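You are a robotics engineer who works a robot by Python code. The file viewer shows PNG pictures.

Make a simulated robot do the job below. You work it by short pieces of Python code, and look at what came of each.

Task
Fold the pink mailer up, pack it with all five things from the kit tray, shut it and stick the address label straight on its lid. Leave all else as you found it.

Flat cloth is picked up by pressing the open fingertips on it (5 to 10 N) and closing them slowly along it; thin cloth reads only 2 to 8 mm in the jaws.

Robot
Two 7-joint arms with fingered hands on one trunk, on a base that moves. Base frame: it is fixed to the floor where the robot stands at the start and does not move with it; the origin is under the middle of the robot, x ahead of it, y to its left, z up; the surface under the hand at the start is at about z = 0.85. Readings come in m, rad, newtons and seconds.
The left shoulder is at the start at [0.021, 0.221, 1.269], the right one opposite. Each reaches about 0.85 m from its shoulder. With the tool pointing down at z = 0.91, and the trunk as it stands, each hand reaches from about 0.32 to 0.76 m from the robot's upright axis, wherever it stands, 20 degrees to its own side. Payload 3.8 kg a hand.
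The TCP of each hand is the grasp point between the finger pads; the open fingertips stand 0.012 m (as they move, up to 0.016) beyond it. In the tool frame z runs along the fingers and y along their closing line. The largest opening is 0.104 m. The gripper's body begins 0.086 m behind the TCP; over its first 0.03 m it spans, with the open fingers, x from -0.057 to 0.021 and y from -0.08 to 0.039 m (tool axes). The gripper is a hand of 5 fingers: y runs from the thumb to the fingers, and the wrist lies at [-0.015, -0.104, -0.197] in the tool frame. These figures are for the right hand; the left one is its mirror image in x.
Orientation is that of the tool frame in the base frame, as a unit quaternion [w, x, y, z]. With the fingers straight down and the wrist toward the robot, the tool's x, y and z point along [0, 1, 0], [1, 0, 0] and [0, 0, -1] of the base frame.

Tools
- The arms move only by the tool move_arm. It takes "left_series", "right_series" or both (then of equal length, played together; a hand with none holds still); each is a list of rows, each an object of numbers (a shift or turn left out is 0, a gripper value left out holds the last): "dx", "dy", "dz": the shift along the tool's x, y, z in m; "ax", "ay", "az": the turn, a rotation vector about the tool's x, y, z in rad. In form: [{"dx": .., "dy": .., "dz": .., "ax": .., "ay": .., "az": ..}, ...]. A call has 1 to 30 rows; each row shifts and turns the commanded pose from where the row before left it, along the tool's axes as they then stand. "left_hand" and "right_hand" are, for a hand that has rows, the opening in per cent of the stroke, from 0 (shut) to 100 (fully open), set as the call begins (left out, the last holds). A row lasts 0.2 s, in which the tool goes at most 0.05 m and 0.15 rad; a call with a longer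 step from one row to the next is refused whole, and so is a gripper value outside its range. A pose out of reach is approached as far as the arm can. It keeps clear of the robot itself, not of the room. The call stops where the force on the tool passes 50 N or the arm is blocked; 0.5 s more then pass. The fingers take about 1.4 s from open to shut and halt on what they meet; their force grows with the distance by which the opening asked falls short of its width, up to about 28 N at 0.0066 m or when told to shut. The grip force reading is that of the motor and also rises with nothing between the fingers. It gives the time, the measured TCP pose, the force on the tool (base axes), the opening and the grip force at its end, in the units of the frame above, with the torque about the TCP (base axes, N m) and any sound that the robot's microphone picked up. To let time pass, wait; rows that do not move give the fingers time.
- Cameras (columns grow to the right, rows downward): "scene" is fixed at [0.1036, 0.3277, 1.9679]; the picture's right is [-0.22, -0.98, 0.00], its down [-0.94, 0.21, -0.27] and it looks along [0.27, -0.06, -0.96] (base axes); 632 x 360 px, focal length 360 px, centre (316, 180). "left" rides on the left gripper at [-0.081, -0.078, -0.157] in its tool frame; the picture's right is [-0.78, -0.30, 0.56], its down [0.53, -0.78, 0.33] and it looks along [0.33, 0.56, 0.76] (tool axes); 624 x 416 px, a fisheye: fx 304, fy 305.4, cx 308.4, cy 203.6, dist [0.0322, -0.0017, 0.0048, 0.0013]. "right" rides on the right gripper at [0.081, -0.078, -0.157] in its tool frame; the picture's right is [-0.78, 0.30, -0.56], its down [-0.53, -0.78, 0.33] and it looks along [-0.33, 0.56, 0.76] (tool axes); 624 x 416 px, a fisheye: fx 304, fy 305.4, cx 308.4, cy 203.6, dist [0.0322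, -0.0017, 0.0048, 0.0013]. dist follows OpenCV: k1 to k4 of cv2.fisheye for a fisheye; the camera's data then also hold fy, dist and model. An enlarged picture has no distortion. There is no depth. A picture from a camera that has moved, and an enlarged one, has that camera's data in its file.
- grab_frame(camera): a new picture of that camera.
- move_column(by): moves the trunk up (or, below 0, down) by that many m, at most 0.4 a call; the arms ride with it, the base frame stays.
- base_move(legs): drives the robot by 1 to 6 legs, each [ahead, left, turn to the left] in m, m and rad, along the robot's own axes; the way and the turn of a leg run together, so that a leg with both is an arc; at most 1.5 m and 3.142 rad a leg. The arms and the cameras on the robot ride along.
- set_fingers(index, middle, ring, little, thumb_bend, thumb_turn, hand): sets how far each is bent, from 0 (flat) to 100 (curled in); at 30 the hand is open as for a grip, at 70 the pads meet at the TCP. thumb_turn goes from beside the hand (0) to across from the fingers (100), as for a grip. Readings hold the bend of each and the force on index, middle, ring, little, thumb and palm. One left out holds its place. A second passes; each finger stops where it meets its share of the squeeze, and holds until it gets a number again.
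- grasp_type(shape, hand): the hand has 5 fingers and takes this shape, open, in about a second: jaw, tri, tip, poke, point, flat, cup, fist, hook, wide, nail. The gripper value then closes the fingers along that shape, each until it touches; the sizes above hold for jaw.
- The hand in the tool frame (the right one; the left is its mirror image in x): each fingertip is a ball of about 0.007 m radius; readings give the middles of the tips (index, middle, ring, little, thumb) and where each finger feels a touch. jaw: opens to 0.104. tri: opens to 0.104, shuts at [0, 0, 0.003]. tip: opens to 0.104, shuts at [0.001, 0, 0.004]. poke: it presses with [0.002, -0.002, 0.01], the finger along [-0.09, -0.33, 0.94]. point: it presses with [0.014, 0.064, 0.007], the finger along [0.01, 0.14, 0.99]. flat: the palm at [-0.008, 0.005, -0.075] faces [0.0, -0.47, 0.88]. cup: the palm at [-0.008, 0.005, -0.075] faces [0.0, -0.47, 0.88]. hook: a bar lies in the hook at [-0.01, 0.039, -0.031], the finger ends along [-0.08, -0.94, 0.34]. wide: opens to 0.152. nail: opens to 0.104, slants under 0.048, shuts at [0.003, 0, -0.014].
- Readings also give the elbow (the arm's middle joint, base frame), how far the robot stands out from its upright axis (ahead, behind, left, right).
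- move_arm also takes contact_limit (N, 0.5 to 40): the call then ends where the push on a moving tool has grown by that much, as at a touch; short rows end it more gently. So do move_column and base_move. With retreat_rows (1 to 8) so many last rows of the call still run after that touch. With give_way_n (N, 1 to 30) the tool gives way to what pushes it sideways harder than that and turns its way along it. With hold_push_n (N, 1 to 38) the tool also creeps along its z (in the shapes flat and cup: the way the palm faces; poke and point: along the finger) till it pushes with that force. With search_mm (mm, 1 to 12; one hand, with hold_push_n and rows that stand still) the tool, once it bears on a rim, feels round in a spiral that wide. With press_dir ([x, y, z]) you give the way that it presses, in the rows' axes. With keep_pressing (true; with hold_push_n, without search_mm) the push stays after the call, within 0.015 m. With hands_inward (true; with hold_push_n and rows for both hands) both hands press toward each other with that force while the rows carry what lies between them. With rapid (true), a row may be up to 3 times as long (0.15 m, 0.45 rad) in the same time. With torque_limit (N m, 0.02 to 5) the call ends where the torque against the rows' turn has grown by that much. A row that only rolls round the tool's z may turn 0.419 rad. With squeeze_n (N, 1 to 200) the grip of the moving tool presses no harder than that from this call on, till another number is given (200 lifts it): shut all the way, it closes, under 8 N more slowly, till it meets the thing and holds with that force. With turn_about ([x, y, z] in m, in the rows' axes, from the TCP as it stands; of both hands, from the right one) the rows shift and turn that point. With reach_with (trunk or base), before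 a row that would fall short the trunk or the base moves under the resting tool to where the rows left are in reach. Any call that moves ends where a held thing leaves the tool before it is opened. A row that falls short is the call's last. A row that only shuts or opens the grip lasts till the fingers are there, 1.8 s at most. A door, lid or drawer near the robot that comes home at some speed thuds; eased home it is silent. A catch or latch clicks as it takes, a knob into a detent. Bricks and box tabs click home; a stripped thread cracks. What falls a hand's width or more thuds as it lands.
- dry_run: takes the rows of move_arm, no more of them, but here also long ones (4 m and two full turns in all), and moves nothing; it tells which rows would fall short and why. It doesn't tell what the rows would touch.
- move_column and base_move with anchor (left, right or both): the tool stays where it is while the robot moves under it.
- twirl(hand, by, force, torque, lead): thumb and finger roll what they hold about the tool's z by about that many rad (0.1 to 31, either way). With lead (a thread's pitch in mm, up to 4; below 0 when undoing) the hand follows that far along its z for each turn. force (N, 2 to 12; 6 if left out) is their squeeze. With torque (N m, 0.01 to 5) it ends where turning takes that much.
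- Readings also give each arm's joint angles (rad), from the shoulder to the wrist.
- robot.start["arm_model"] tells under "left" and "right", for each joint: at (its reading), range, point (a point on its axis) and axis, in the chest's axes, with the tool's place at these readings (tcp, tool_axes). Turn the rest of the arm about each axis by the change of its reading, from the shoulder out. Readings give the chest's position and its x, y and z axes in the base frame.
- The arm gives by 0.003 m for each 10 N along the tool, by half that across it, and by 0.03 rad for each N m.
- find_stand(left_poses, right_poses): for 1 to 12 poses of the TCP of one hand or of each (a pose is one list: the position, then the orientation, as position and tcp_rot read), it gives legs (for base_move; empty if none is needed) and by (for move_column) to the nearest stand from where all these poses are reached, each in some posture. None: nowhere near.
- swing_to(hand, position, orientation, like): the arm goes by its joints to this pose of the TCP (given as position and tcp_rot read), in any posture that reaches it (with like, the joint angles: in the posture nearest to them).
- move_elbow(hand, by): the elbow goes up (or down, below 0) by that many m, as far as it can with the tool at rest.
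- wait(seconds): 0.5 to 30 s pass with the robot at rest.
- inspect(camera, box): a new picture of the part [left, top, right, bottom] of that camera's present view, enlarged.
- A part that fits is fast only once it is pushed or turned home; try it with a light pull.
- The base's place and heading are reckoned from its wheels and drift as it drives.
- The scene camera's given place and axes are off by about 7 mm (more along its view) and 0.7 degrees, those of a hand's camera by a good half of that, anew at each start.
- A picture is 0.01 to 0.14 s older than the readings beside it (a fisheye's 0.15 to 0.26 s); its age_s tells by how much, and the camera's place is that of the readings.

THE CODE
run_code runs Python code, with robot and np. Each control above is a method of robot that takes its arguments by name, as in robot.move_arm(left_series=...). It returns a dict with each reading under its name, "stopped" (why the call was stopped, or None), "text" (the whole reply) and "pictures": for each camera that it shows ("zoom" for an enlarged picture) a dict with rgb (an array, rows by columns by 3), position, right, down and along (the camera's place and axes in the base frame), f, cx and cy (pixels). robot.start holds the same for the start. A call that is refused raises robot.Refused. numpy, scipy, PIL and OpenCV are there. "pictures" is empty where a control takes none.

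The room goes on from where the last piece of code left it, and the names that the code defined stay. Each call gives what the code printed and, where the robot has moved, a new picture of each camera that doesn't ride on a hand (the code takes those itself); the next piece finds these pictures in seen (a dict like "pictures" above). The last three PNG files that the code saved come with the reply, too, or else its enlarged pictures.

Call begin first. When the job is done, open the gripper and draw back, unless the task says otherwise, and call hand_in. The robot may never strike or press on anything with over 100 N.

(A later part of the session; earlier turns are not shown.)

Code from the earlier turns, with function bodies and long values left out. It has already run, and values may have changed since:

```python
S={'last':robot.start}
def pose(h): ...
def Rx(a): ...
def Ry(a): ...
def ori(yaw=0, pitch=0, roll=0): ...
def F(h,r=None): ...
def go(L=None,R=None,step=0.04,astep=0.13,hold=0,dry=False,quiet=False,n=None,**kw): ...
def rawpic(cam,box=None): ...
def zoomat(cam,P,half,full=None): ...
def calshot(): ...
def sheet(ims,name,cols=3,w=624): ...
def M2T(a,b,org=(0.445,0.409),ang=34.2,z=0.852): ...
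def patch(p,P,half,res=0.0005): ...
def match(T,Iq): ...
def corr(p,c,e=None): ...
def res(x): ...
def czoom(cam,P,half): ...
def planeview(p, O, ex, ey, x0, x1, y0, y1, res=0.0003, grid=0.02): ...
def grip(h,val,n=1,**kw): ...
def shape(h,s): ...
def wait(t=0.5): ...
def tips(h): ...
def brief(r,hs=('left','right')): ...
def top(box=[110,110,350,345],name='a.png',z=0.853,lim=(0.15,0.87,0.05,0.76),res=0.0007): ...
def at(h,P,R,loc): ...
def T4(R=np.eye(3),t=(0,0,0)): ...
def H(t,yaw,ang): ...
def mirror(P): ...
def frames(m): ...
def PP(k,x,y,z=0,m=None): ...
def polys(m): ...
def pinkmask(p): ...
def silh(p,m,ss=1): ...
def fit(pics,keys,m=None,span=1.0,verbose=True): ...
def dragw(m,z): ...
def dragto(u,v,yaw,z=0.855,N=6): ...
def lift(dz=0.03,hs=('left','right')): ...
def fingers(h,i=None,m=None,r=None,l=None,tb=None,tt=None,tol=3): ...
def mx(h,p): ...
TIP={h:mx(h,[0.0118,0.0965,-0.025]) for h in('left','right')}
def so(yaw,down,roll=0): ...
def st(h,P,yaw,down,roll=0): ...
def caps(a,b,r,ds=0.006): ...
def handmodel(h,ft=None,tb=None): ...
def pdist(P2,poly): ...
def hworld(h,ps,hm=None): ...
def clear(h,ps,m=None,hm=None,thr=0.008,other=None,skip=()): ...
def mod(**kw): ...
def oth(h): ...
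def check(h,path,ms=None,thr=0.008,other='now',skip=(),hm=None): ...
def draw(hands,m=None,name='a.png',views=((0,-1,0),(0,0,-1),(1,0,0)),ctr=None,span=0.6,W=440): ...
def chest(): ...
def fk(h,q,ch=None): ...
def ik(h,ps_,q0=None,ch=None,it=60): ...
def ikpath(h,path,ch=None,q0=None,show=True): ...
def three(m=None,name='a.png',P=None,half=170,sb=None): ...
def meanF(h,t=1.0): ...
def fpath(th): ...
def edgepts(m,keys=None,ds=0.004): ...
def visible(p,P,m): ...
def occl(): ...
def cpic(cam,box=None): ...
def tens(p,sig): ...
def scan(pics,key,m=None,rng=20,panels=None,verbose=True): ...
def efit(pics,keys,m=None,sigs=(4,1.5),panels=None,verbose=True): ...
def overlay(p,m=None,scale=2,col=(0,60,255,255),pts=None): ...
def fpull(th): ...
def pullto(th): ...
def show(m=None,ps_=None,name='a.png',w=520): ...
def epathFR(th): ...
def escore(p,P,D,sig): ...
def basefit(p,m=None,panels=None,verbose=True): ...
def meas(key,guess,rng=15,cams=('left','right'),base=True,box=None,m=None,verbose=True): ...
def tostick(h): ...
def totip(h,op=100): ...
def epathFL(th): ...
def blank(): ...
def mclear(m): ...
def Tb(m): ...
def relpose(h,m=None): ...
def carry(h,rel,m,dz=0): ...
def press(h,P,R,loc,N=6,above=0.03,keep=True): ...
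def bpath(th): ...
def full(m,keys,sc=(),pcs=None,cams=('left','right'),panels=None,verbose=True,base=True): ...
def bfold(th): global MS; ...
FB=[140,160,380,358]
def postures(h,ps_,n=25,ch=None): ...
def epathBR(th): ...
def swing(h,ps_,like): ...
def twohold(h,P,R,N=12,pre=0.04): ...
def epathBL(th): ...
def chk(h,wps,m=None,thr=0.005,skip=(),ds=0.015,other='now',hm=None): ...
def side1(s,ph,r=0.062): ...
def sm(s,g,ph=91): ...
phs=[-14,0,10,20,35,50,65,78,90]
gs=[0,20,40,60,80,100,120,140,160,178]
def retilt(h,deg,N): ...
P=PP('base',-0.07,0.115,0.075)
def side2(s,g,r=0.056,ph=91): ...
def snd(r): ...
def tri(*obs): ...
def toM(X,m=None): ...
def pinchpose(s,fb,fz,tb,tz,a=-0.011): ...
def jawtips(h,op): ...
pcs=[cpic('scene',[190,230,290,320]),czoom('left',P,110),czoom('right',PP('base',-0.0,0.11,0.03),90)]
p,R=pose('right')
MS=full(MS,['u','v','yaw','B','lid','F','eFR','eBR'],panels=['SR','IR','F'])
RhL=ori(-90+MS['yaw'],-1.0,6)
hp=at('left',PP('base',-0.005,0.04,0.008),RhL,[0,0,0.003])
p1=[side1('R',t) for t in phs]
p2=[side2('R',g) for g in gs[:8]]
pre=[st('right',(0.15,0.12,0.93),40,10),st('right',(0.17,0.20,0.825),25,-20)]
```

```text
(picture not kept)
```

```python
go(L=(hp[0]+[0,0,0.11],RhL),quiet=True)
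twohold('left',PP('base',-0.005,0.04,0.001),RhL,15,pre=0.05)
go(R=pre+p1[:1],step=0.035,quiet=True)
for ph in (8,20,35,50,65,78,90):
    go(R=[side1('R',ph-7),side1('R',ph)],step=0.005,quiet=True)
    f=meanF('right',0.5); print(ph,np.round(f,2),S['last']['right_finger forces'][0],'L',S['last']['left_finger forces'][0::4])
    if np.linalg.norm(f)>6: break
P=PP('base',-0.07,-0.115,0.075)
pcs=[cpic('scene',[255,195,375,305]),czoom('left',PP('base',0,-0.115,0.06),100),czoom('right',P,120)]
sheet([overlay(p,mod(SR=88),1) for p in pcs],'a.png',cols=3,w=520)
```

```text
hold left [0.7, 0.0, 0.0, 0.0, 12.9, 0.1] [[0.292, 0.407, 0.86], [0.292, 0.479, 0.862]]
8 [ 0.23  0.56 -1.67] 1.8 L [1.9, 13.3]
20 [ 0.21 -1.68 -1.75] 2.6 L [2.2, 13.0]
35 [-0.62 -0.92 -0.85] 0.8 L [1.8, 12.9]
50 [ 0.9  -1.98 -0.87] 1.7 L [2.1, 12.8]
65 [ 0.15 -1.14 -0.16] 1.5 L [2.4, 12.8]
78 [-0.92 -1.04  0.96] 14.8 L [1.9, 12.0]
90 [-2.91 -0.84  3.41] 4.1 L [3.4, 14.0]
at 790 s; pictures: scene, a.png
```

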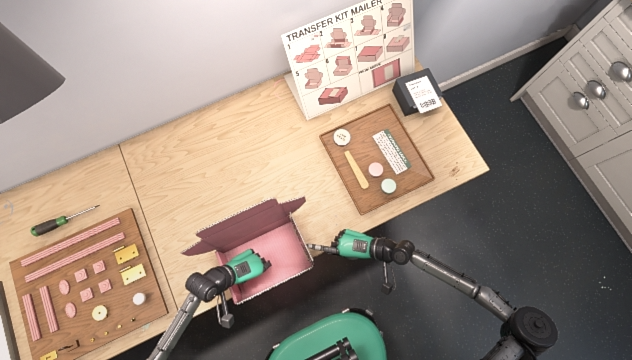

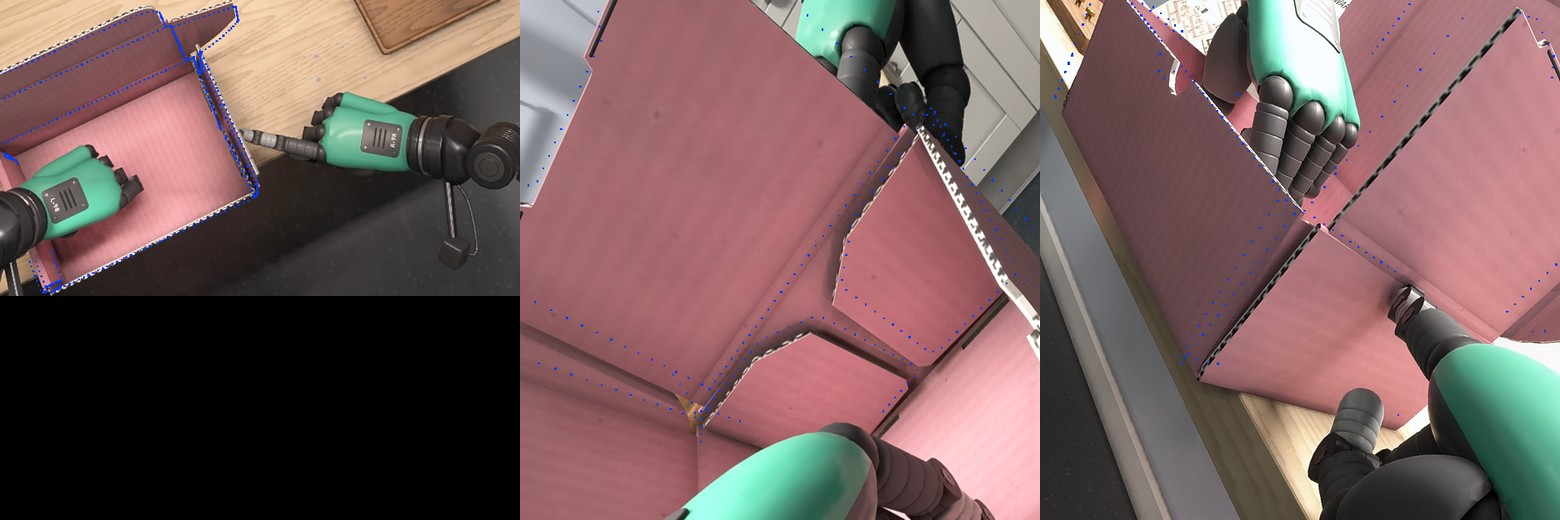

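```python
print(tips('right')[0],S['last'].get('right_touch'),toM(tips('right')[0]))
p,R=pose('right')
for d in (0.006,0.012,0.018):
    go(R=(p+np.array([-0.3*d,-d,0.2*d]),None),step=0.003,quiet=True); f=meanF('right',0.5); print(d,np.round(f,2),S['last']['right_finger forces'][0],np.round(toM(tips('right')[0]),4))
m=full(mod(SR=76),['u','v','yaw','B','lid','F','SR','rR'],[('SR',15)],panels=['F','SL','B','lid','dL','dR','T']); show(m)
```

```text
[0.2804 0.2687 0.9217] [[0.0112, 0.1105, -0.0336], None, None, None, None] [-0.0121 -0.1315  0.0697]
0.006 [ 0.96 -1.27  5.32] 11.5 [-0.018  -0.1317  0.0696]
0.012 [ 5.13 -2.35  8.24] 20.5 [-0.0189 -0.1427  0.0697]
0.018 [ 3.9  -2.54  7.32] 10.4 [-0.0251 -0.1417  0.0693]
efit {'u': 0.2956, 'v': 0.4005, 'yaw': -0.9, 'B': 87.5, 'lid': -0.8, 'F': 87.9, 'SR': 79.1, 'rR': -2.9} score 545/1566
at 795 s; pictures: scene, a.png
```

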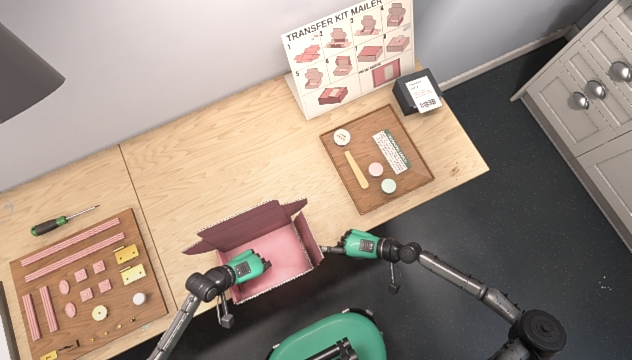

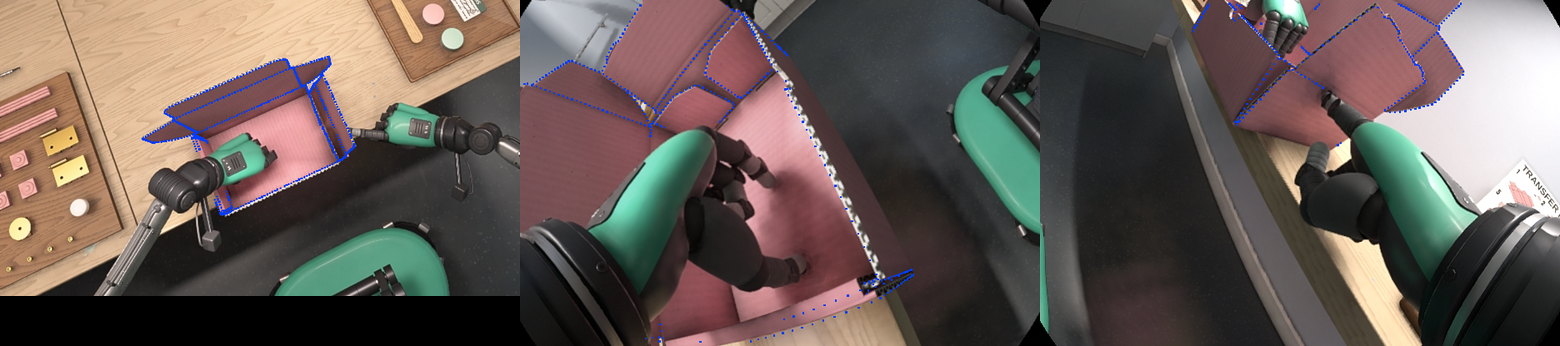

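```python
for i in range(6):
    f=meanF('right',0.5); p,R=pose('right'); print(np.round(f,2),S['last']['right_finger forces'][0],np.round(toM(tips('right')[0]),4),np.round(toM(p+R@TIP['right']),4))
    if np.hypot(f[0],f[2])<1.0: break
    d=np.array([f[0],0,f[2]])*0.0009; go(R=(p+d,None),step=0.003,quiet=True)
pz=czoom('right',tips('right')[0],35); pl=czoom('left',tips('right')[0],35)
sheet([pz,pl],'a.png',cols=2,w=520)
```

```text
[-1.93 -1.71  5.42] 8.2 [-0.0211 -0.147   0.0675] [-0.0267 -0.1441  0.0621]
[-3.18 -2.31  6.67] 9.1 [-0.0209 -0.1498  0.0687] [-0.0287 -0.1449  0.0681]
[-0.59 -1.45  2.5 ] 3.9 [-0.0232 -0.1504  0.0699] [-0.0299 -0.1446  0.0707]
[-0.78 -0.84  1.72] 1.7 [-0.0228 -0.151   0.0679] [-0.03   -0.145   0.0706]
[-0.23 -0.45 -0.69] 0.5 [-0.0319 -0.1421  0.0762] [-0.0307 -0.1445  0.0708]
at 802 s; pictures: scene, a.png
```

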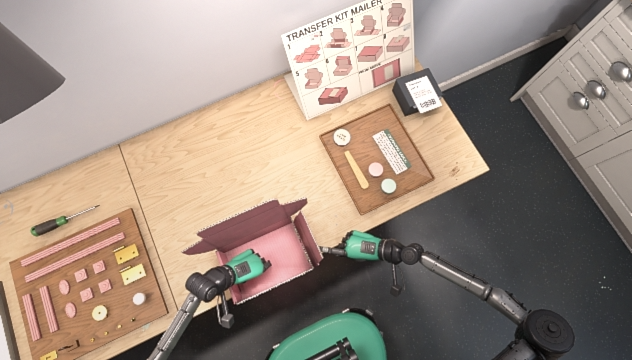

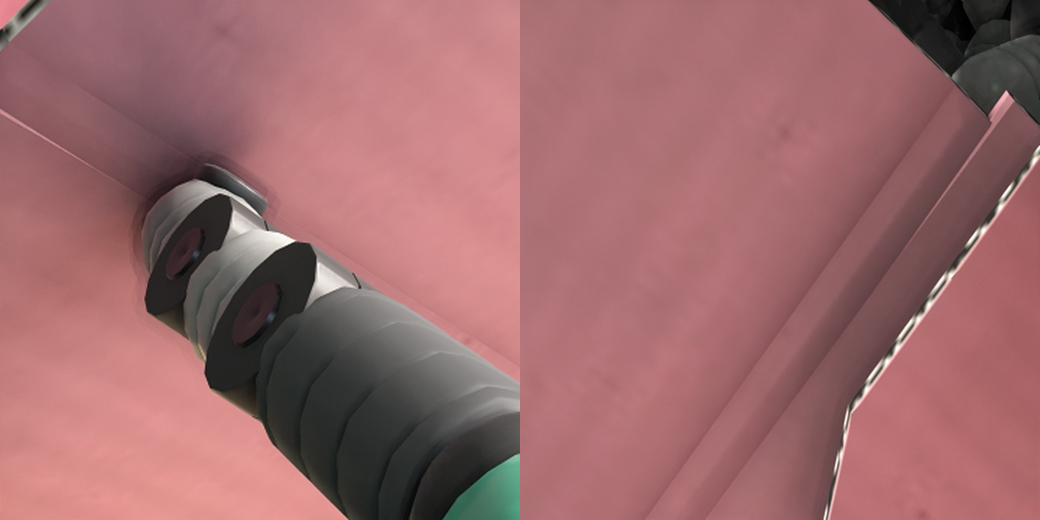

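```python
p,R=pose('right'); go(R=(p+[0,-0.03,0.0],None),step=0.005,quiet=True); wait(); print(S['last']['right_finger forces'][0])
MS=full(mod(SR=66,rR=0),['u','v','yaw','B','lid','F','SR','rR'],[('SR',14)],panels=['F','SL','B','lid','dL','dR','T'])
ph0=MS['SR']
w=[st('right',PP('IR',0.0,0,-0.035),60,15),st('right',PP('IR',0.056,-0.008,-0.025),60,15)]
chk('right',w); go(R=w,step=0.015,quiet=True)
go(R=[side2('R',0,ph=t) for t in np.linspace(ph0,90,4)],step=0.005,quiet=True); wait(); print(S['last']['right_finger forces'][0])
for g in (15,35,55,75):
    go(R=[side2('R',g-10),side2('R',g)],step=0.005,quiet=True)
    f=meanF('right',0.5); print(g,np.round(f,2),S['last']['right_finger forces'][0],'L',S['last']['left_finger forces'][0::4])
    if np.linalg.norm(f)>6: break
pcs=[cpic('scene',[255,195,375,305]),czoom('left',PP('base',0,-0.115,0.06),100),czoom('right',P,100)]
sheet([overlay(p,mod(SR=90,rR=65,IR=5),1) for p in pcs],'a.png',cols=3,w=520)
```

```text
0.1
efit {'u': 0.296, 'v': 0.4001, 'yaw': -1.0, 'B': 87.2, 'lid': -0.6, 'F': 87.7, 'SR': 62.7, 'rR': -5.1} score 557/1588
chk right clear
4.3
15 [ 0.15 -0.23 -0.11] 0.5 L [2.3, 12.7]
35 [ 0.55 -1.29  0.75] 1.4 L [2.1, 12.5]
55 [-0.93 -1.07  1.86] 1.7 L [2.3, 12.4]
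75 [-0.52  0.35  1.71] 1.9 L [2.1, 13.1]
at 818 s; pictures: scene, a.png
```

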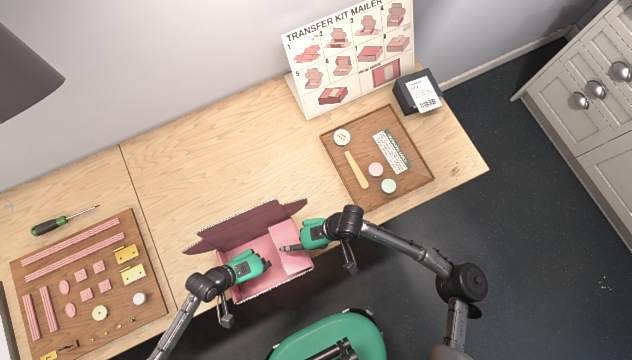

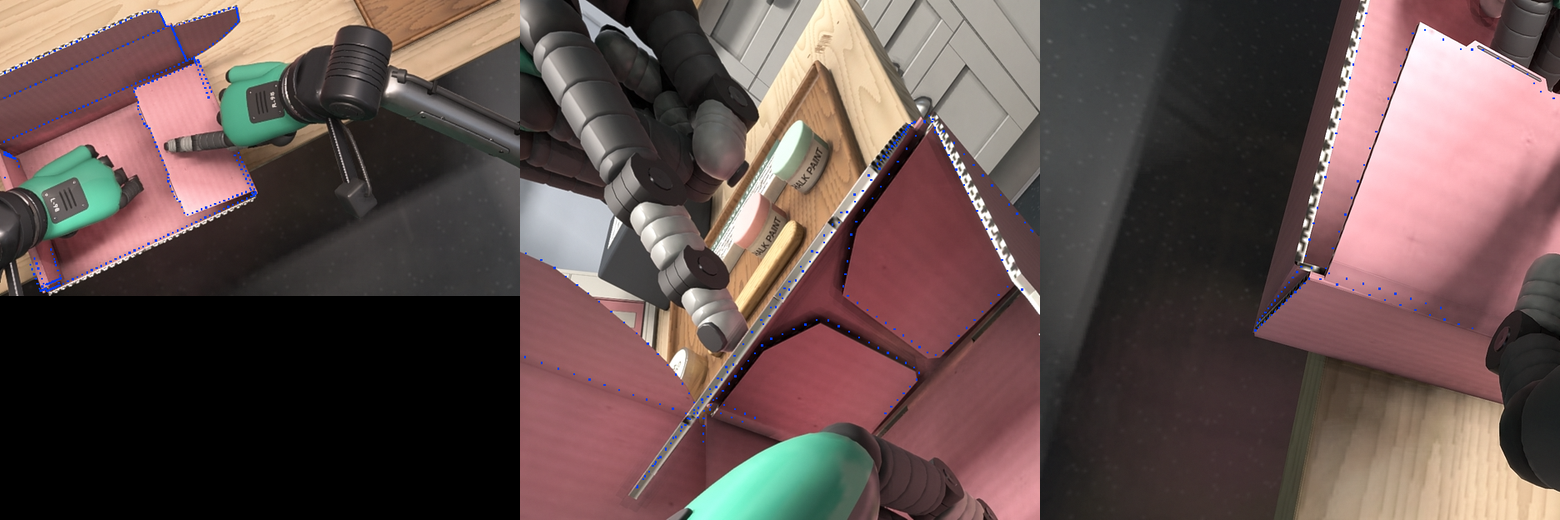

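```python
r=fingers('right',tb=10)
print(go(R=[side2('R',g) for g in (90,120,150,170)],dry=True,quiet=True))
for g in (90,105,120,135,150,160,168):
    r=go(R=[side2('R',g-6),side2('R',g)],step=0.004,quiet=True)
    f=meanF('right',0.5); print(g,np.round(f,2),S['last']['right_finger forces'][0],'L',S['last']['left_finger forces'][0::4],snd(r),snd(S['last']))
    if np.linalg.norm(f)>5: break
pa=czoom('left',PP('base',0,-0.115,0.04),100)
go(R=[side2('R',t) for t in np.linspace(g,70,8)[1:]],step=0.006,quiet=True); wait(); print(S['last']['right_finger forces'])
go(R=[(pose('right')[0]+[0,-0.01,0.05],None),((0.28,0.24,1.0),ori(90,10))],step=0.025,quiet=True)
shape('right','jaw'); grip('right',100); r=wait(1.5)
pcs=[cpic('scene',[255,195,375,305]),czoom('left',PP('base',0,-0.115,0.05),100),czoom('right',P,110)]
m=efit(pcs,['SR','IR'],mod(SR=83,rR=100,IR=18),panels=['SR','rR','IR'])
sheet([pa]+[overlay(p,m,1) for p in pcs[:2]],'a.png',cols=3,w=520)
```

```text
every row is in reach
90 [-0.65  1.11  1.86] 1.6 L [2.0, 12.6] {} {}
105 [-0.19  0.36  1.65] 1.2 L [2.4, 12.8] {} {}
120 [0.18 1.03 1.54] 1.0 L [2.2, 12.8] {} {}
135 [1.2  1.86 1.57] 1.8 L [2.2, 12.5] {} {}
150 [1.62 1.89 1.11] 1.9 L [1.8, 12.6] {} {}
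160 [-0.39  2.15  0.77] 2.6 L [1.5, 13.3] {} {}
168 [-1.19  3.89 -0.05] 2.9 L [2.5, 10.7] {} {}
[0.1, 0.0, 0.1, 0.0, 0.1, 0.1]
efit {'SR': 74.4, 'IR': 37.3} score 20/298
at 839 s; pictures: scene, a.png
```

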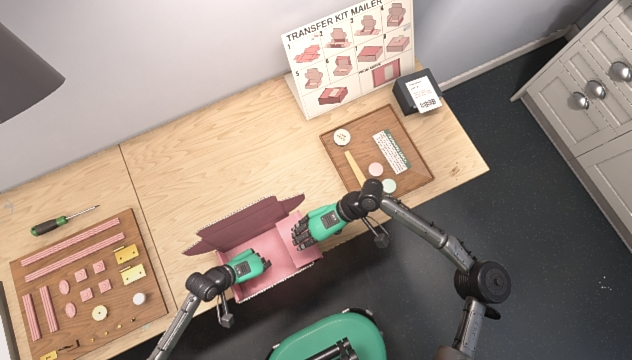

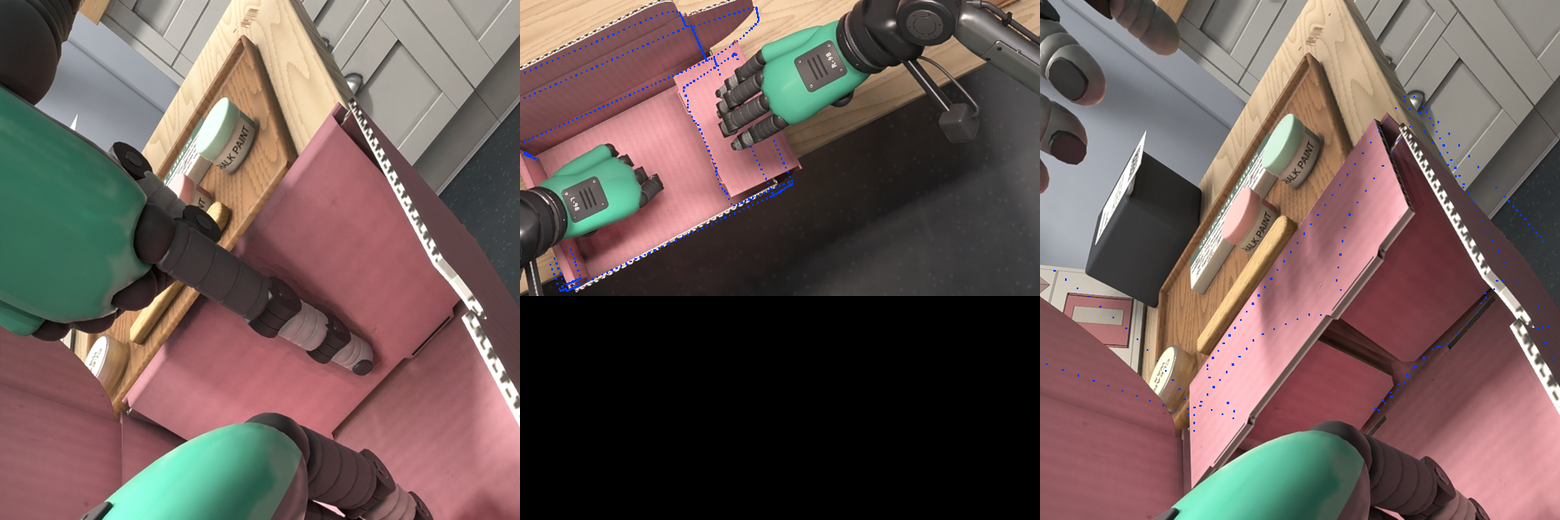

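```python
pcs=[cpic('scene',FB),cpic('left'),cpic('right')]
S['w']=0
m=mod(yaw=3,SR=72,rR=100,IR=10)
m=efit(pcs,['u','v','yaw'],m,sigs=(5,3,1.5),panels=['F','SL','B','lid','dL','dR','T']); S['w']=1
m=efit(pcs,['u','v','yaw','B','F'],m,panels=['F','SL','B','lid','dL','dR','T'])
pz=[cpic('scene',[255,195,375,305]),czoom('left',PP('base',0,-0.115,0.05),100),czoom('right',P,110)]
best=None
for ph in (62,70,78):
    for g in (0,12,24):
        mm=dict(m); mm.update(SR=ph,IR=g); mm=efit(pz,['SR','IR'],mm,panels=['SR','rR','IR'],verbose=False)
        Pp,D,K=edgepts(mm,['SR','rR','IR']); s=sum(escore(p,Pp[v],D[v],1.5) for p in pz for v in [visible(p,Pp,mm)])
        if best is None or s>best[0]: best=(s,mm)
MS=best[1]; print(best[0],{k:round(MS[k],1) for k in('SR','rR','IR')})
sheet([overlay(p,MS,1) for p in pz],'a.png',cols=3,w=520)
```

```text
efit {'u': 0.302, 'v': 0.3993, 'yaw': 1.5} score 335/1047
efit {'u': 0.3012, 'v': 0.3995, 'yaw': 1.6, 'B': 86.9, 'F': 86.2} score 374/1049
67.10430755600301 {'SR': 67.4, 'rR': 100, 'IR': 9.3}
at 844 s; pictures: a.png
```

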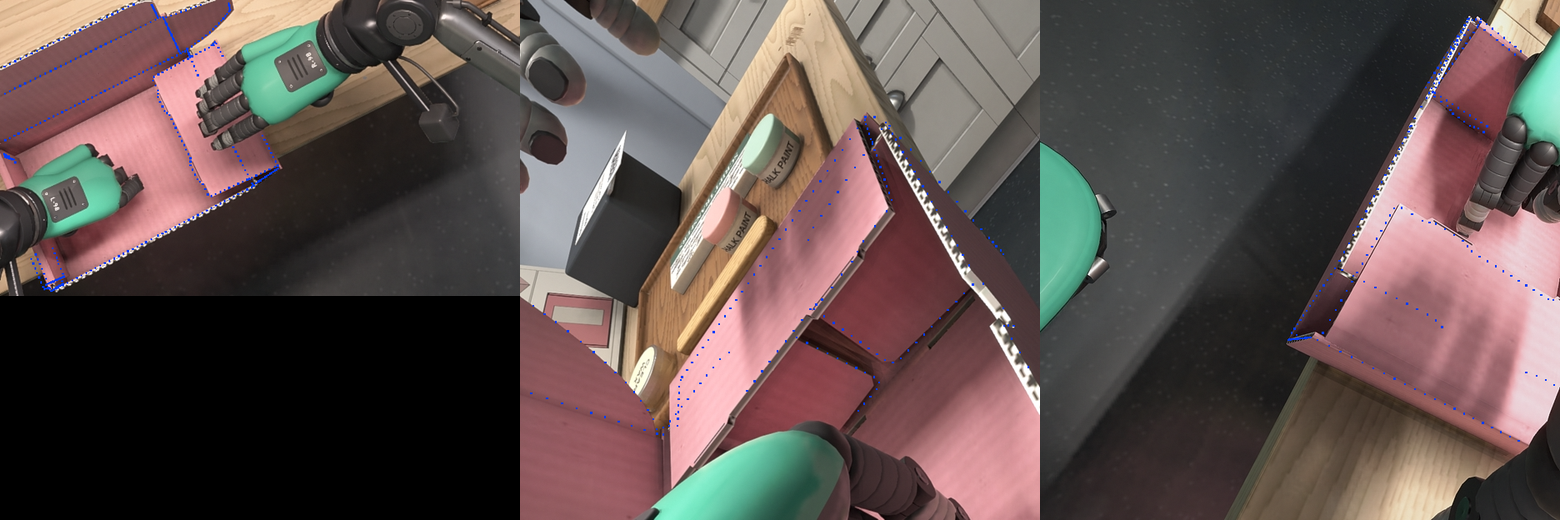

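```python
ST=[(0.068,0.115,0.165,0.10),(0.070,0.088,0.160,0.052),(0.062,0.076,0.140,0.052),(0.060,0.060,0.132,0.052),(0.062,0.050,0.132,0.050),(0.067,0.038,0.132,0.044),(0.076,0.028,0.131,0.036),(0.086,0.022,0.130,0.030),(0.092,0.020,0.128,0.027)]
for i,(q,ph,psi) in enumerate(zip(ST,(67,67,78,86,86,86,87,88,89),(-3,-3,7,20,32,45,58,70,78))):
    ps_,op=pinchpose('R',*q); mm=mod(SR=ph,rR=100,IR=psi+180-100-ph)
    print(i,round(op),clear('right',ps_,mm,handmodel('right',jawtips('right',op)),0.003,hworld('left',pose('left'))))
print(go(R=[pinchpose('R',*q)[0] for q in ST],dry=True,quiet=True))
ps_,op=pinchpose('R',*ST[0]); grip('right',op,squeeze_n=200); wait(0.5)
if chk('right',[ps_]):
  go(R=ps_,step=0.02,quiet=True)
  for q in ST[1:]:
    ps_,op=pinchpose('R',*q)
    r=go(R=ps_,step=0.004,quiet=True,right_hand=op,hold=1); r2=wait(0.5)
    print(round(op),r2['right_finger_gap'],r2['right_finger forces'],np.round(F('right'),1),[np.round(toM(t)[1:],3).tolist() for t in tips('right')[[1,4]]],snd(r),snd(r2))
    if max(r2['right_finger forces'])>8: break
pcs=[cpic('scene',[255,195,375,305]),czoom('left',PP('base',-0.02,-0.115,0.04),80),czoom('right',P,110)]
sheet([overlay(p,False,1) for p in pcs],'a.png',cols=3,w=520)
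```

```text
0 80 {}
1 79 {}
2 65 {'SR:T3': 2, 'IR:I3': 2, 'IR:M3': 2}
3 56 {'SR:T3': 2, 'IR:R3': 2, 'IR:I3': -2, 'IR:M3': -2}
4 53 {'SR:T3': 2, 'IR:I3': 0, 'IR:M3': 0}
5 49 {'SR:T3': 2, 'IR:I3': 1, 'IR:M3': 1}
6 39 {'SR:T3': 2, 'IR:I3': 0, 'IR:M3': 0}
7 29 {'SR:T3': 2, 'IR:R3': 3, 'IR:I3': 0, 'IR:M3': 0}
8 21 {'SR:T3': 1, 'IR:I3': 1, 'IR:M3': 1}
every row is in reach
chk right clear
79 0.0814 [0.0, 0.0, 0.0, 0.1, 0.0, 0.1] [ 0.1 -0.2 -0.6] [[-0.073, 0.087], [-0.164, 0.051]] {} {}
65 0.0685 [0.0, 0.0, 0.0, 0.0, 0.4, 0.0] [-0.7  0.2  0.4] [[-0.062, 0.076], [-0.141, 0.052]] {} {}
56 0.0399 [0.0, 0.5, 0.0, 0.0, 0.8, 0.0] [-0.3 -0.3  0.1] [[-0.069, 0.058], [-0.123, 0.053]] {} {}
53 0.0554 [0.0, 0.7, 0.0, 0.0, 0.0, 0.0] [-0.   0.8  0.9] [[-0.062, 0.05], [-0.134, 0.05]] {} {}
49 0.0509 [0.4, 0.7, 0.0, 0.1, 0.0, 0.0] [-0.1  0.6  0.8] [[-0.066, 0.037], [-0.131, 0.044]] {} {}
39 0.042 [0.6, 0.5, 0.0, 0.1, 0.1, 0.1] [1.  1.3 0.4] [[-0.075, 0.028], [-0.13, 0.037]] {} {}
29 0.032 [2.0, 2.2, 0.1, 0.1, 0.0, 0.1] [-1.9  4.5  1.5] [[-0.083, 0.023], [-0.13, 0.031]] {} {}
21 0.0291 [2.8, 4.4, 1.4, 0.0, 1.2, 0.1] [-1.7  5.8  5.1] [[-0.087, 0.022], [-0.125, 0.031]] {} {}
at 863 s; pictures: scene, a.png
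```

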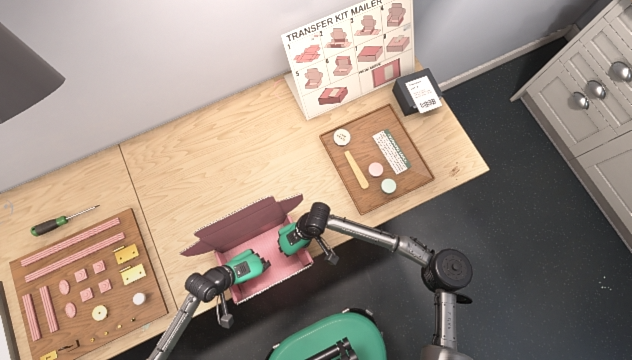

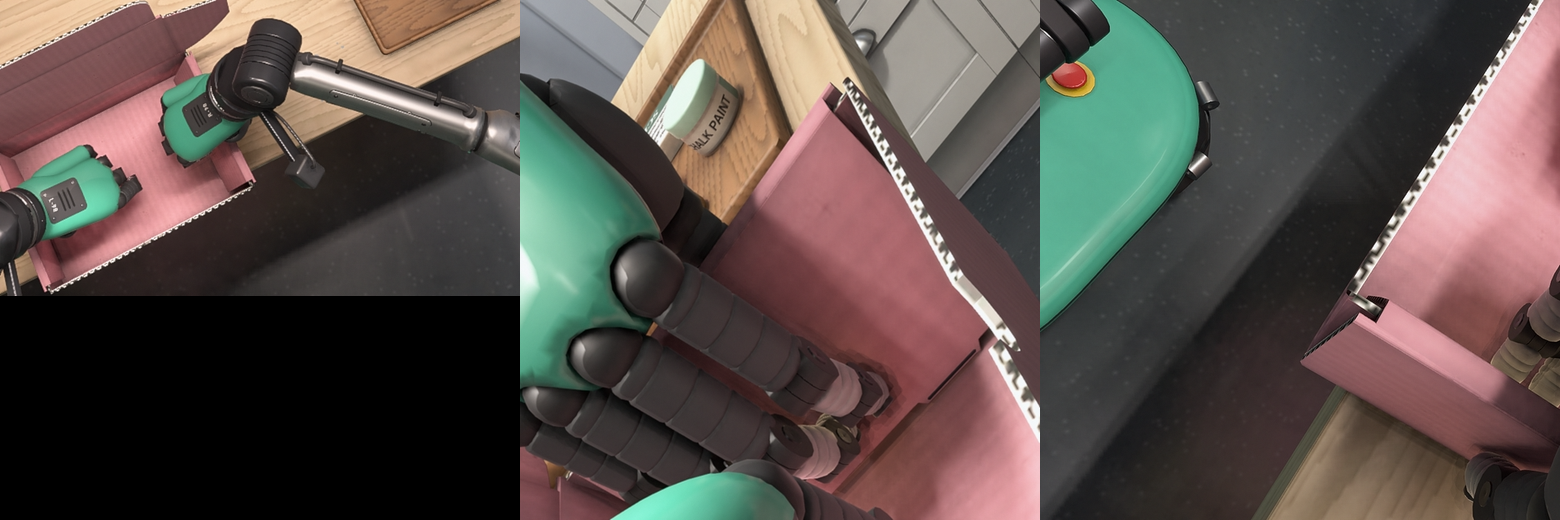

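```python
for q,opx in (((0.087,0.020,0.123,0.027),21),((0.094,0.019,0.124,0.024),10),((0.099,0.019,0.123,0.022),0)):
    ps_,op=pinchpose('R',*q)
    r=go(R=ps_,step=0.002,quiet=True,right_hand=opx,hold=3); r2=wait(0.8)
    print(opx,r2['right_finger_gap'],r2['right_finger forces'],np.round(F('right'),1),[np.round(toM(t)[1:],3).tolist() for t in tips('right')[[1,4]]],snd(r),snd(r2))
pcs=[cpic('scene',[255,195,375,305]),czoom('left',PP('base',-0.02,-0.115,0.04),80),czoom('right',P,110)]
sheet([overlay(p,False,1) for p in pcs],'a.png',cols=3,w=520)
```

```text
21 0.026 [8.3, 5.5, 1.5, 0.1, 15.9, 0.0] [ 1.5 -1.1  8.6] [[-0.087, 0.021], [-0.123, 0.029]] {} {}
10 0.0194 [7.8, 2.7, 1.9, 0.0, 21.6, 0.1] [ 1.  -9.  10.2] [[-0.098, 0.02], [-0.122, 0.026]] {} {}
0 0.0183 [5.8, 1.8, 1.7, 0.0, 21.8, 0.0] [  0.5 -12.6  11.2] [[-0.101, 0.021], [-0.122, 0.027]] {} {}
at 869 s; pictures: scene, a.png
```

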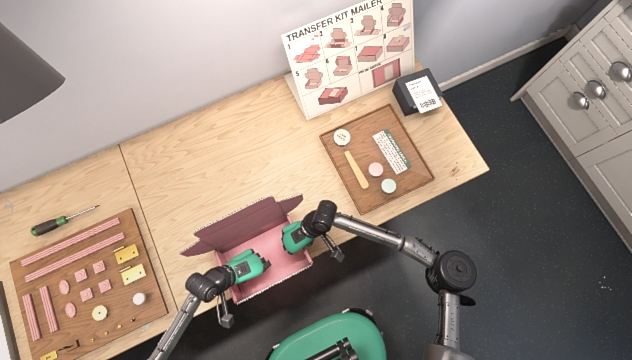

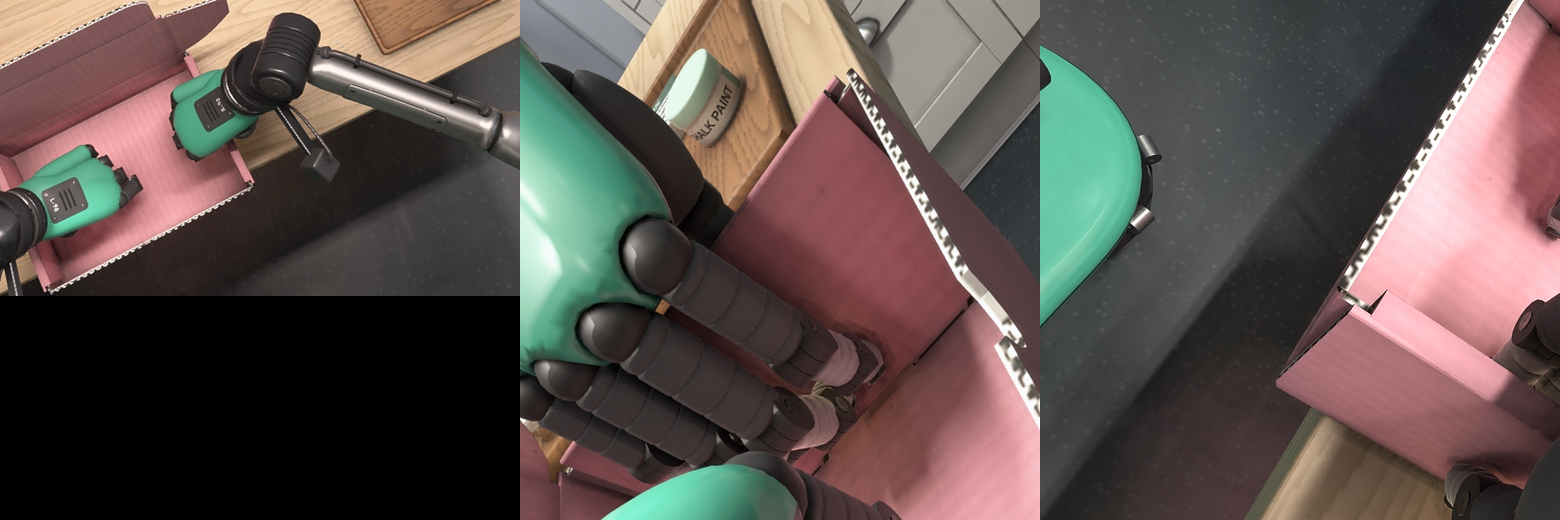

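```python
for i in range(4):
    f=meanF('right',0.5); p,R=pose('right')
    if abs(f[1])<2.5 and abs(f[2])<4: break
    d=np.array([0,f[1]*0.0003,(f[2]-2)*0.00025])
    r=go(R=(p+d,None),step=0.002,quiet=True,hold=2); r2=wait(0.5)
    print(np.round(d,4),r2['right_finger_gap'],r2['right_finger forces'],np.round(F('right'),1),[np.round(toM(t)[1:],3).tolist() for t in tips('right')[[1,4]]],snd(r),snd(r2))
pcs=[cpic('scene',[255,195,375,305]),czoom('left',PP('base',-0.02,-0.115,0.02),60),czoom('right',P,80)]
sheet([overlay(p,False,1) for p in pcs],'a.png',cols=3,w=520)
```

```text
[ 0.     -0.0036  0.0022] 0.0137 [8.7, 4.5, 3.2, 0.1, 22.1, 0.0] [ 2.3 -6.   6.8] [[-0.102, 0.021], [-0.121, 0.026]] {} {}
[ 0.     -0.0017  0.0013] 0.0135 [9.8, 4.7, 3.7, 0.0, 21.4, 0.0] [ 3.4 -3.4  3.7] [[-0.102, 0.022], [-0.121, 0.026]] {} {}
[ 0.     -0.0011  0.0003] 0.0136 [10.1, 4.8, 4.1, 0.0, 19.9, 0.1] [ 2.7 -0.8  2.9] [[-0.103, 0.021], [-0.121, 0.025]] {} {}
at 876 s; pictures: scene, a.png
```

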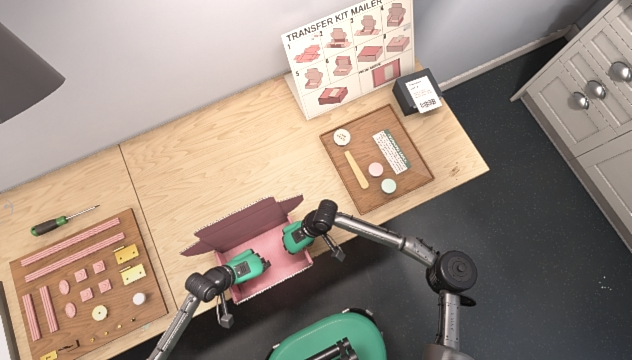

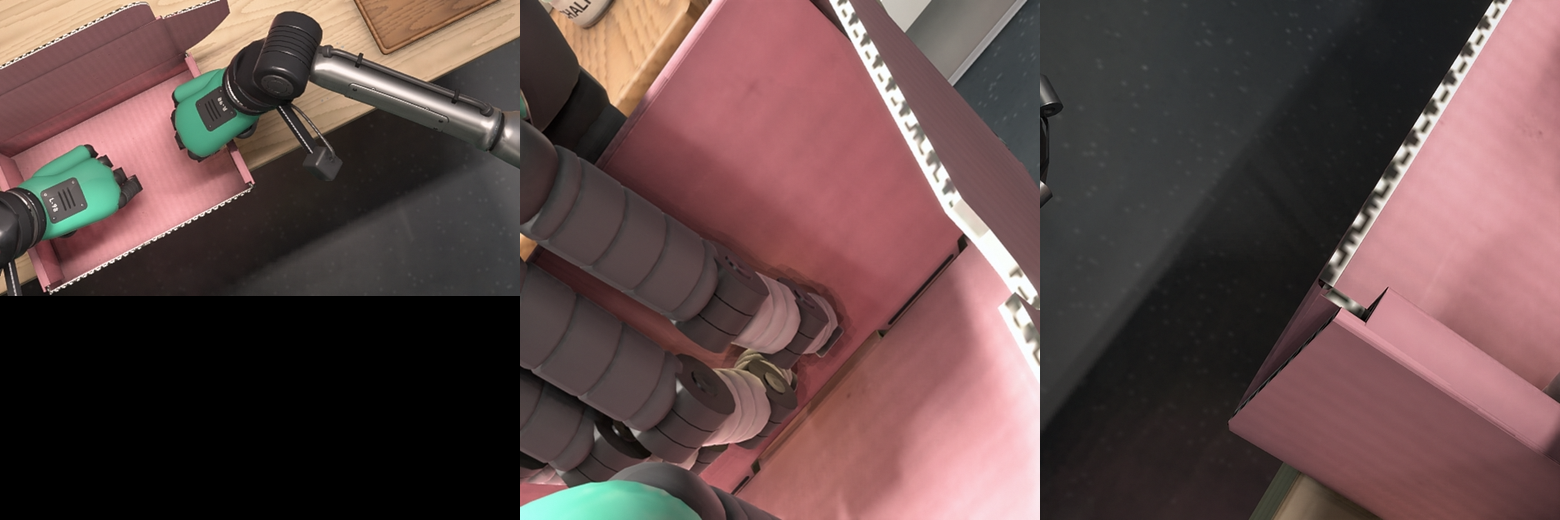

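```python
def upd(r):
    if r is not None and 'left_position' in r:
        S['last']=r
        if r.get('heard'): print('  HEARD at %.1f:'%r['time'],r['heard'])
    return r
grip('right',12,n=2); wait(0.5); print(S['last']['right_finger forces'],S['last']['right_finger_gap'])
grip('right',22,n=2); wait(0.5); print(S['last']['right_finger forces'],S['last']['right_finger_gap'])
grip('right',40,n=2); wait(0.5); print(S['last']['right_finger forces'],S['last']['right_finger_gap'])
pcs=[czoom('left',PP('base',-0.04,-0.108,0.003),28),czoom('left',PP('base',0.03,-0.108,0.003),28),czoom('right',P,60)]
sheet([overlay(p,False,1) for p in pcs],'a.png',cols=3,w=520)
```

```text
[1.7, 1.2, 1.3, 0.1, 2.7, 0.0] 0.0156
  HEARD at 878.6: click, click, click, click
[0.0, 0.1, 0.1, 0.1, 0.0, 0.1] 0.0228
[0.0, 0.1, 0.0, 0.1, 0.0, 0.1] 0.0392
at 881 s; pictures: scene, a.png
```

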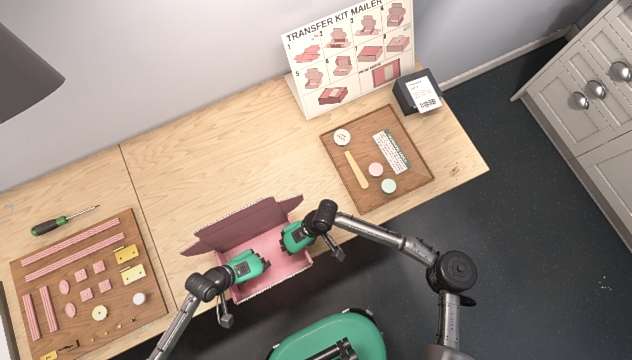

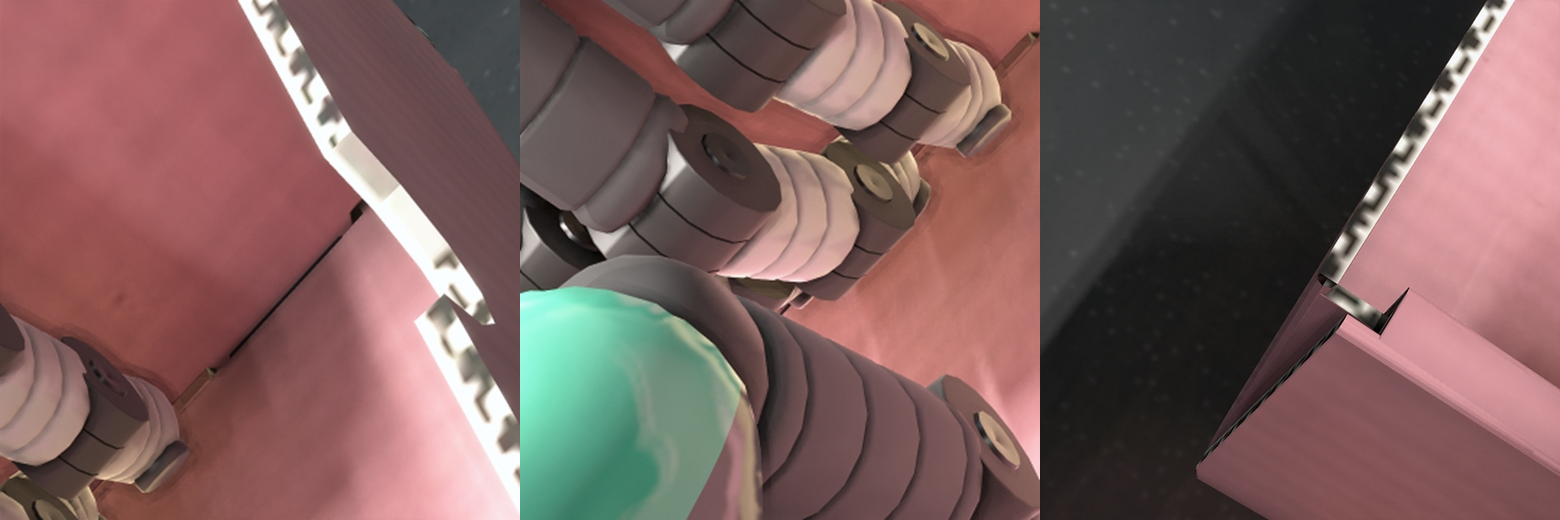

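```python
p,R=pose('right'); go(R=(p+[0,0,0.10],None),step=0.015,quiet=True)
p,R=pose('left'); go(L=(p+[0,0,0.11],None),step=0.015,quiet=True); wait()
MS.update(SR=90,rR=90,IR=90,eFR=90,eBR=90)
BP=['F','SL','SR','B','lid','dL','dR','T']
MS=full(MS,['u','v','yaw','B','lid','F','SL','SR'],panels=BP)
pcs=[czoom('left',PP('base',0,-0.108,0.02),55),czoom('right',PP('base',0,0.108,0.02),55),cpic('scene',[200,190,330,315])]
sheet([overlay(p,False,1) for p in pcs],'a.png',cols=3,w=520)
```

```text
efit {'u': 0.3005, 'v': 0.4002, 'yaw': 2.0, 'B': 85.8, 'lid': 0.6, 'F': 86.4, 'SL': 86.3, 'SR': 91.2} score 499/1413
at 885 s; pictures: scene, a.png
```

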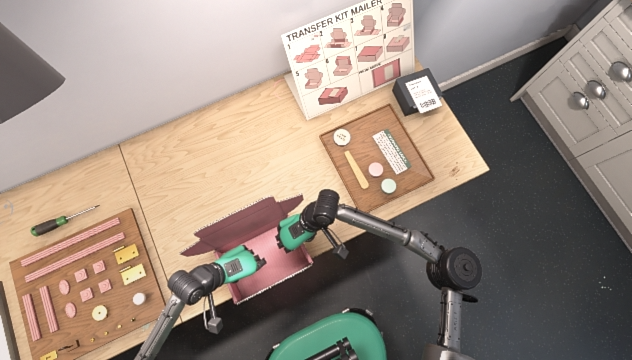

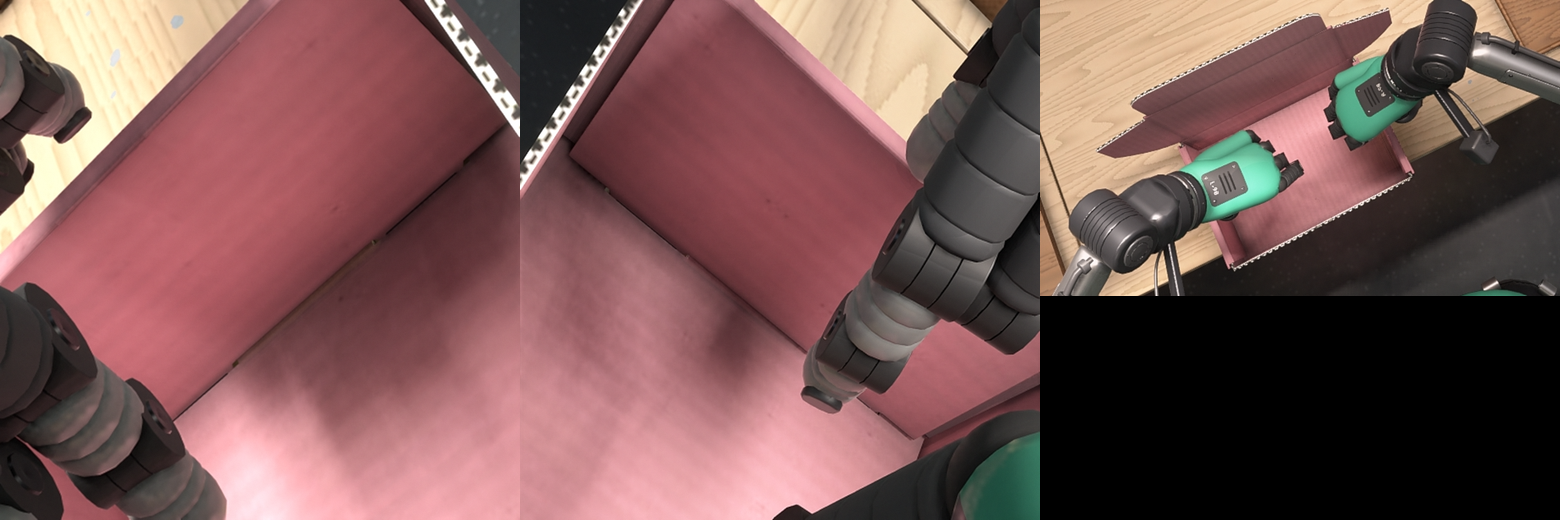

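```python
go(L=((0.30,0.50,1.0),ori(-80,0,0)),R=((0.29,0.20,1.0),ori(90,10)),quiet=True)
shape('right','flat'); r=wait(2.0); FTR=np.array(r['right_fingertips'][1]); print(FTR)
pz=[cpic('scene',[255,195,375,305]),czoom('left',PP('base',0,-0.115,0.05),100),czoom('right',PP('base',-0.02,-0.115,0.05),110)]
MS=full(MS,['u','v','yaw','B','lid','F','SL','SR'],panels=BP)
Pp=PP('base',0.0,-0.1105,0.076); Rp=so(90+MS['yaw'],36)
print(clear('right',at('right',Pp+[0,0,0.007],Rp,FTR)))
pa=czoom('left',PP('base',0,-0.108,0.02),55)
press('right',Pp,Rp,FTR,N=10,keep=False); print(np.round(toM(tips('right')[1]),4))
pb=czoom('left',PP('base',0,-0.108,0.02),55)
p,R=pose('right'); go(R=(p+[0,-0.002,0.05],None),step=0.005,quiet=True); wait()
pc=czoom('left',PP('base',0,-0.108,0.02),55)
sheet([pa,pb,pc],'a.png',cols=3,w=520)
```

```text
[-0.0108  0.1065 -0.0187]
efit {'u': 0.3012, 'v': 0.4013, 'yaw': 1.9, 'B': 86.2, 'lid': 0.1, 'F': 86.5, 'SL': 87.8, 'SR': 90.5} score 645/1703
{'SR:R3': 5, 'SR:I3': 6, 'SR:M3': 3, 'rR:R3': 5, 'rR:I3': 6, 'rR:M3': 0, 'IR:R3': 8, 'IR:M3': 0}
t=894.8  R p=[0.2993 0.1845 0.9029] F=[-0.4 -0.   7.5] gap=0.0000 ff=[0.0, 5.6, 2.3, 0.0, 0.0, 0.0] |  {'left_mean force': [0.05, -0.01, -0.07], 'right_mean force': [-0.04, 0.2, 6.77], 'right_touch': [None, [-0.0113, 0.1016, -0.02], [-0.033, 0.099, -0.0198], None, None]}
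[ 0.0016 -0.1099  0.0784]
at 898 s; pictures: scene, a.png
```

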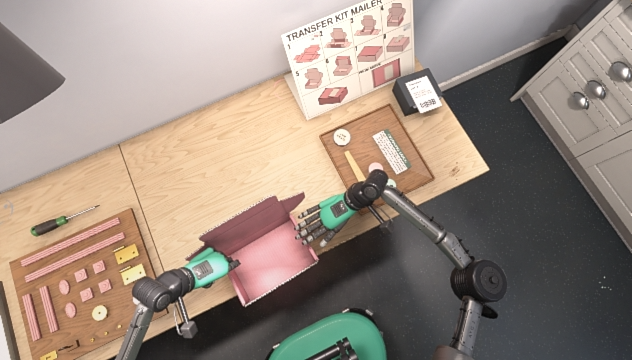

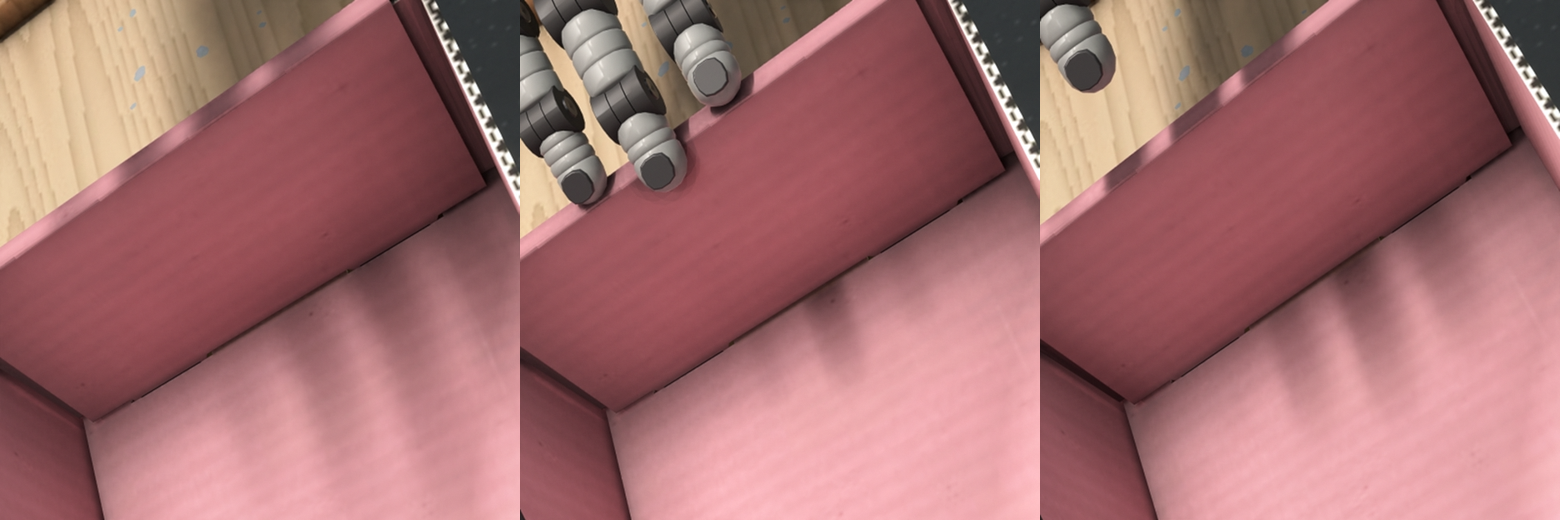

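```python
go(L=((0.26,0.58,1.03),ori(-40,0,0)),R=((0.26,0.16,1.03),ori(30,0)),quiet=True)
shape('right','jaw'); grip('right',100)
r=upd(robot.base_move(legs=[[0.08,-0.10,0]])); print(r['robot x, y, heading'],r['stopped'],pose('left')[0],pose('right')[0])
go(L=((0.31,0.60,1.03),ori(-30,0,0)),R=((0.31,0.19,1.03),ori(20,0)),quiet=True); wait()
pcs=[cpic('scene',FB),cpic('left'),cpic('right')]
m=fit(pcs[:1],['u','v','yaw'],mod(yaw=4,v=0.385),span=2)
S['w']=0
ms=[efit([p],['u','v','yaw'],m,sigs=(5,3,1.5),panels=BP) for p in pcs]; S['w']=1
sheet([overlay(p,mm,1) for p,mm in zip(pcs,ms)],'a.png',cols=3,w=520)
```

```text
[-0.1898, 0.2641, 0.236] None [0.3402 0.4776 1.0312] [0.3428 0.0573 1.0307]
fit {'u': 0.3017, 'v': 0.3896, 'yaw': 2.2} cost 3584
efit {'u': 0.301, 'v': 0.3896, 'yaw': 2.3} score 173/593
efit {'u': 0.3017, 'v': 0.3911, 'yaw': 2.4} score 153/433
efit {'u': 0.3017, 'v': 0.3869, 'yaw': 2.5} score 124/365
at 910 s; pictures: scene, a.png
```

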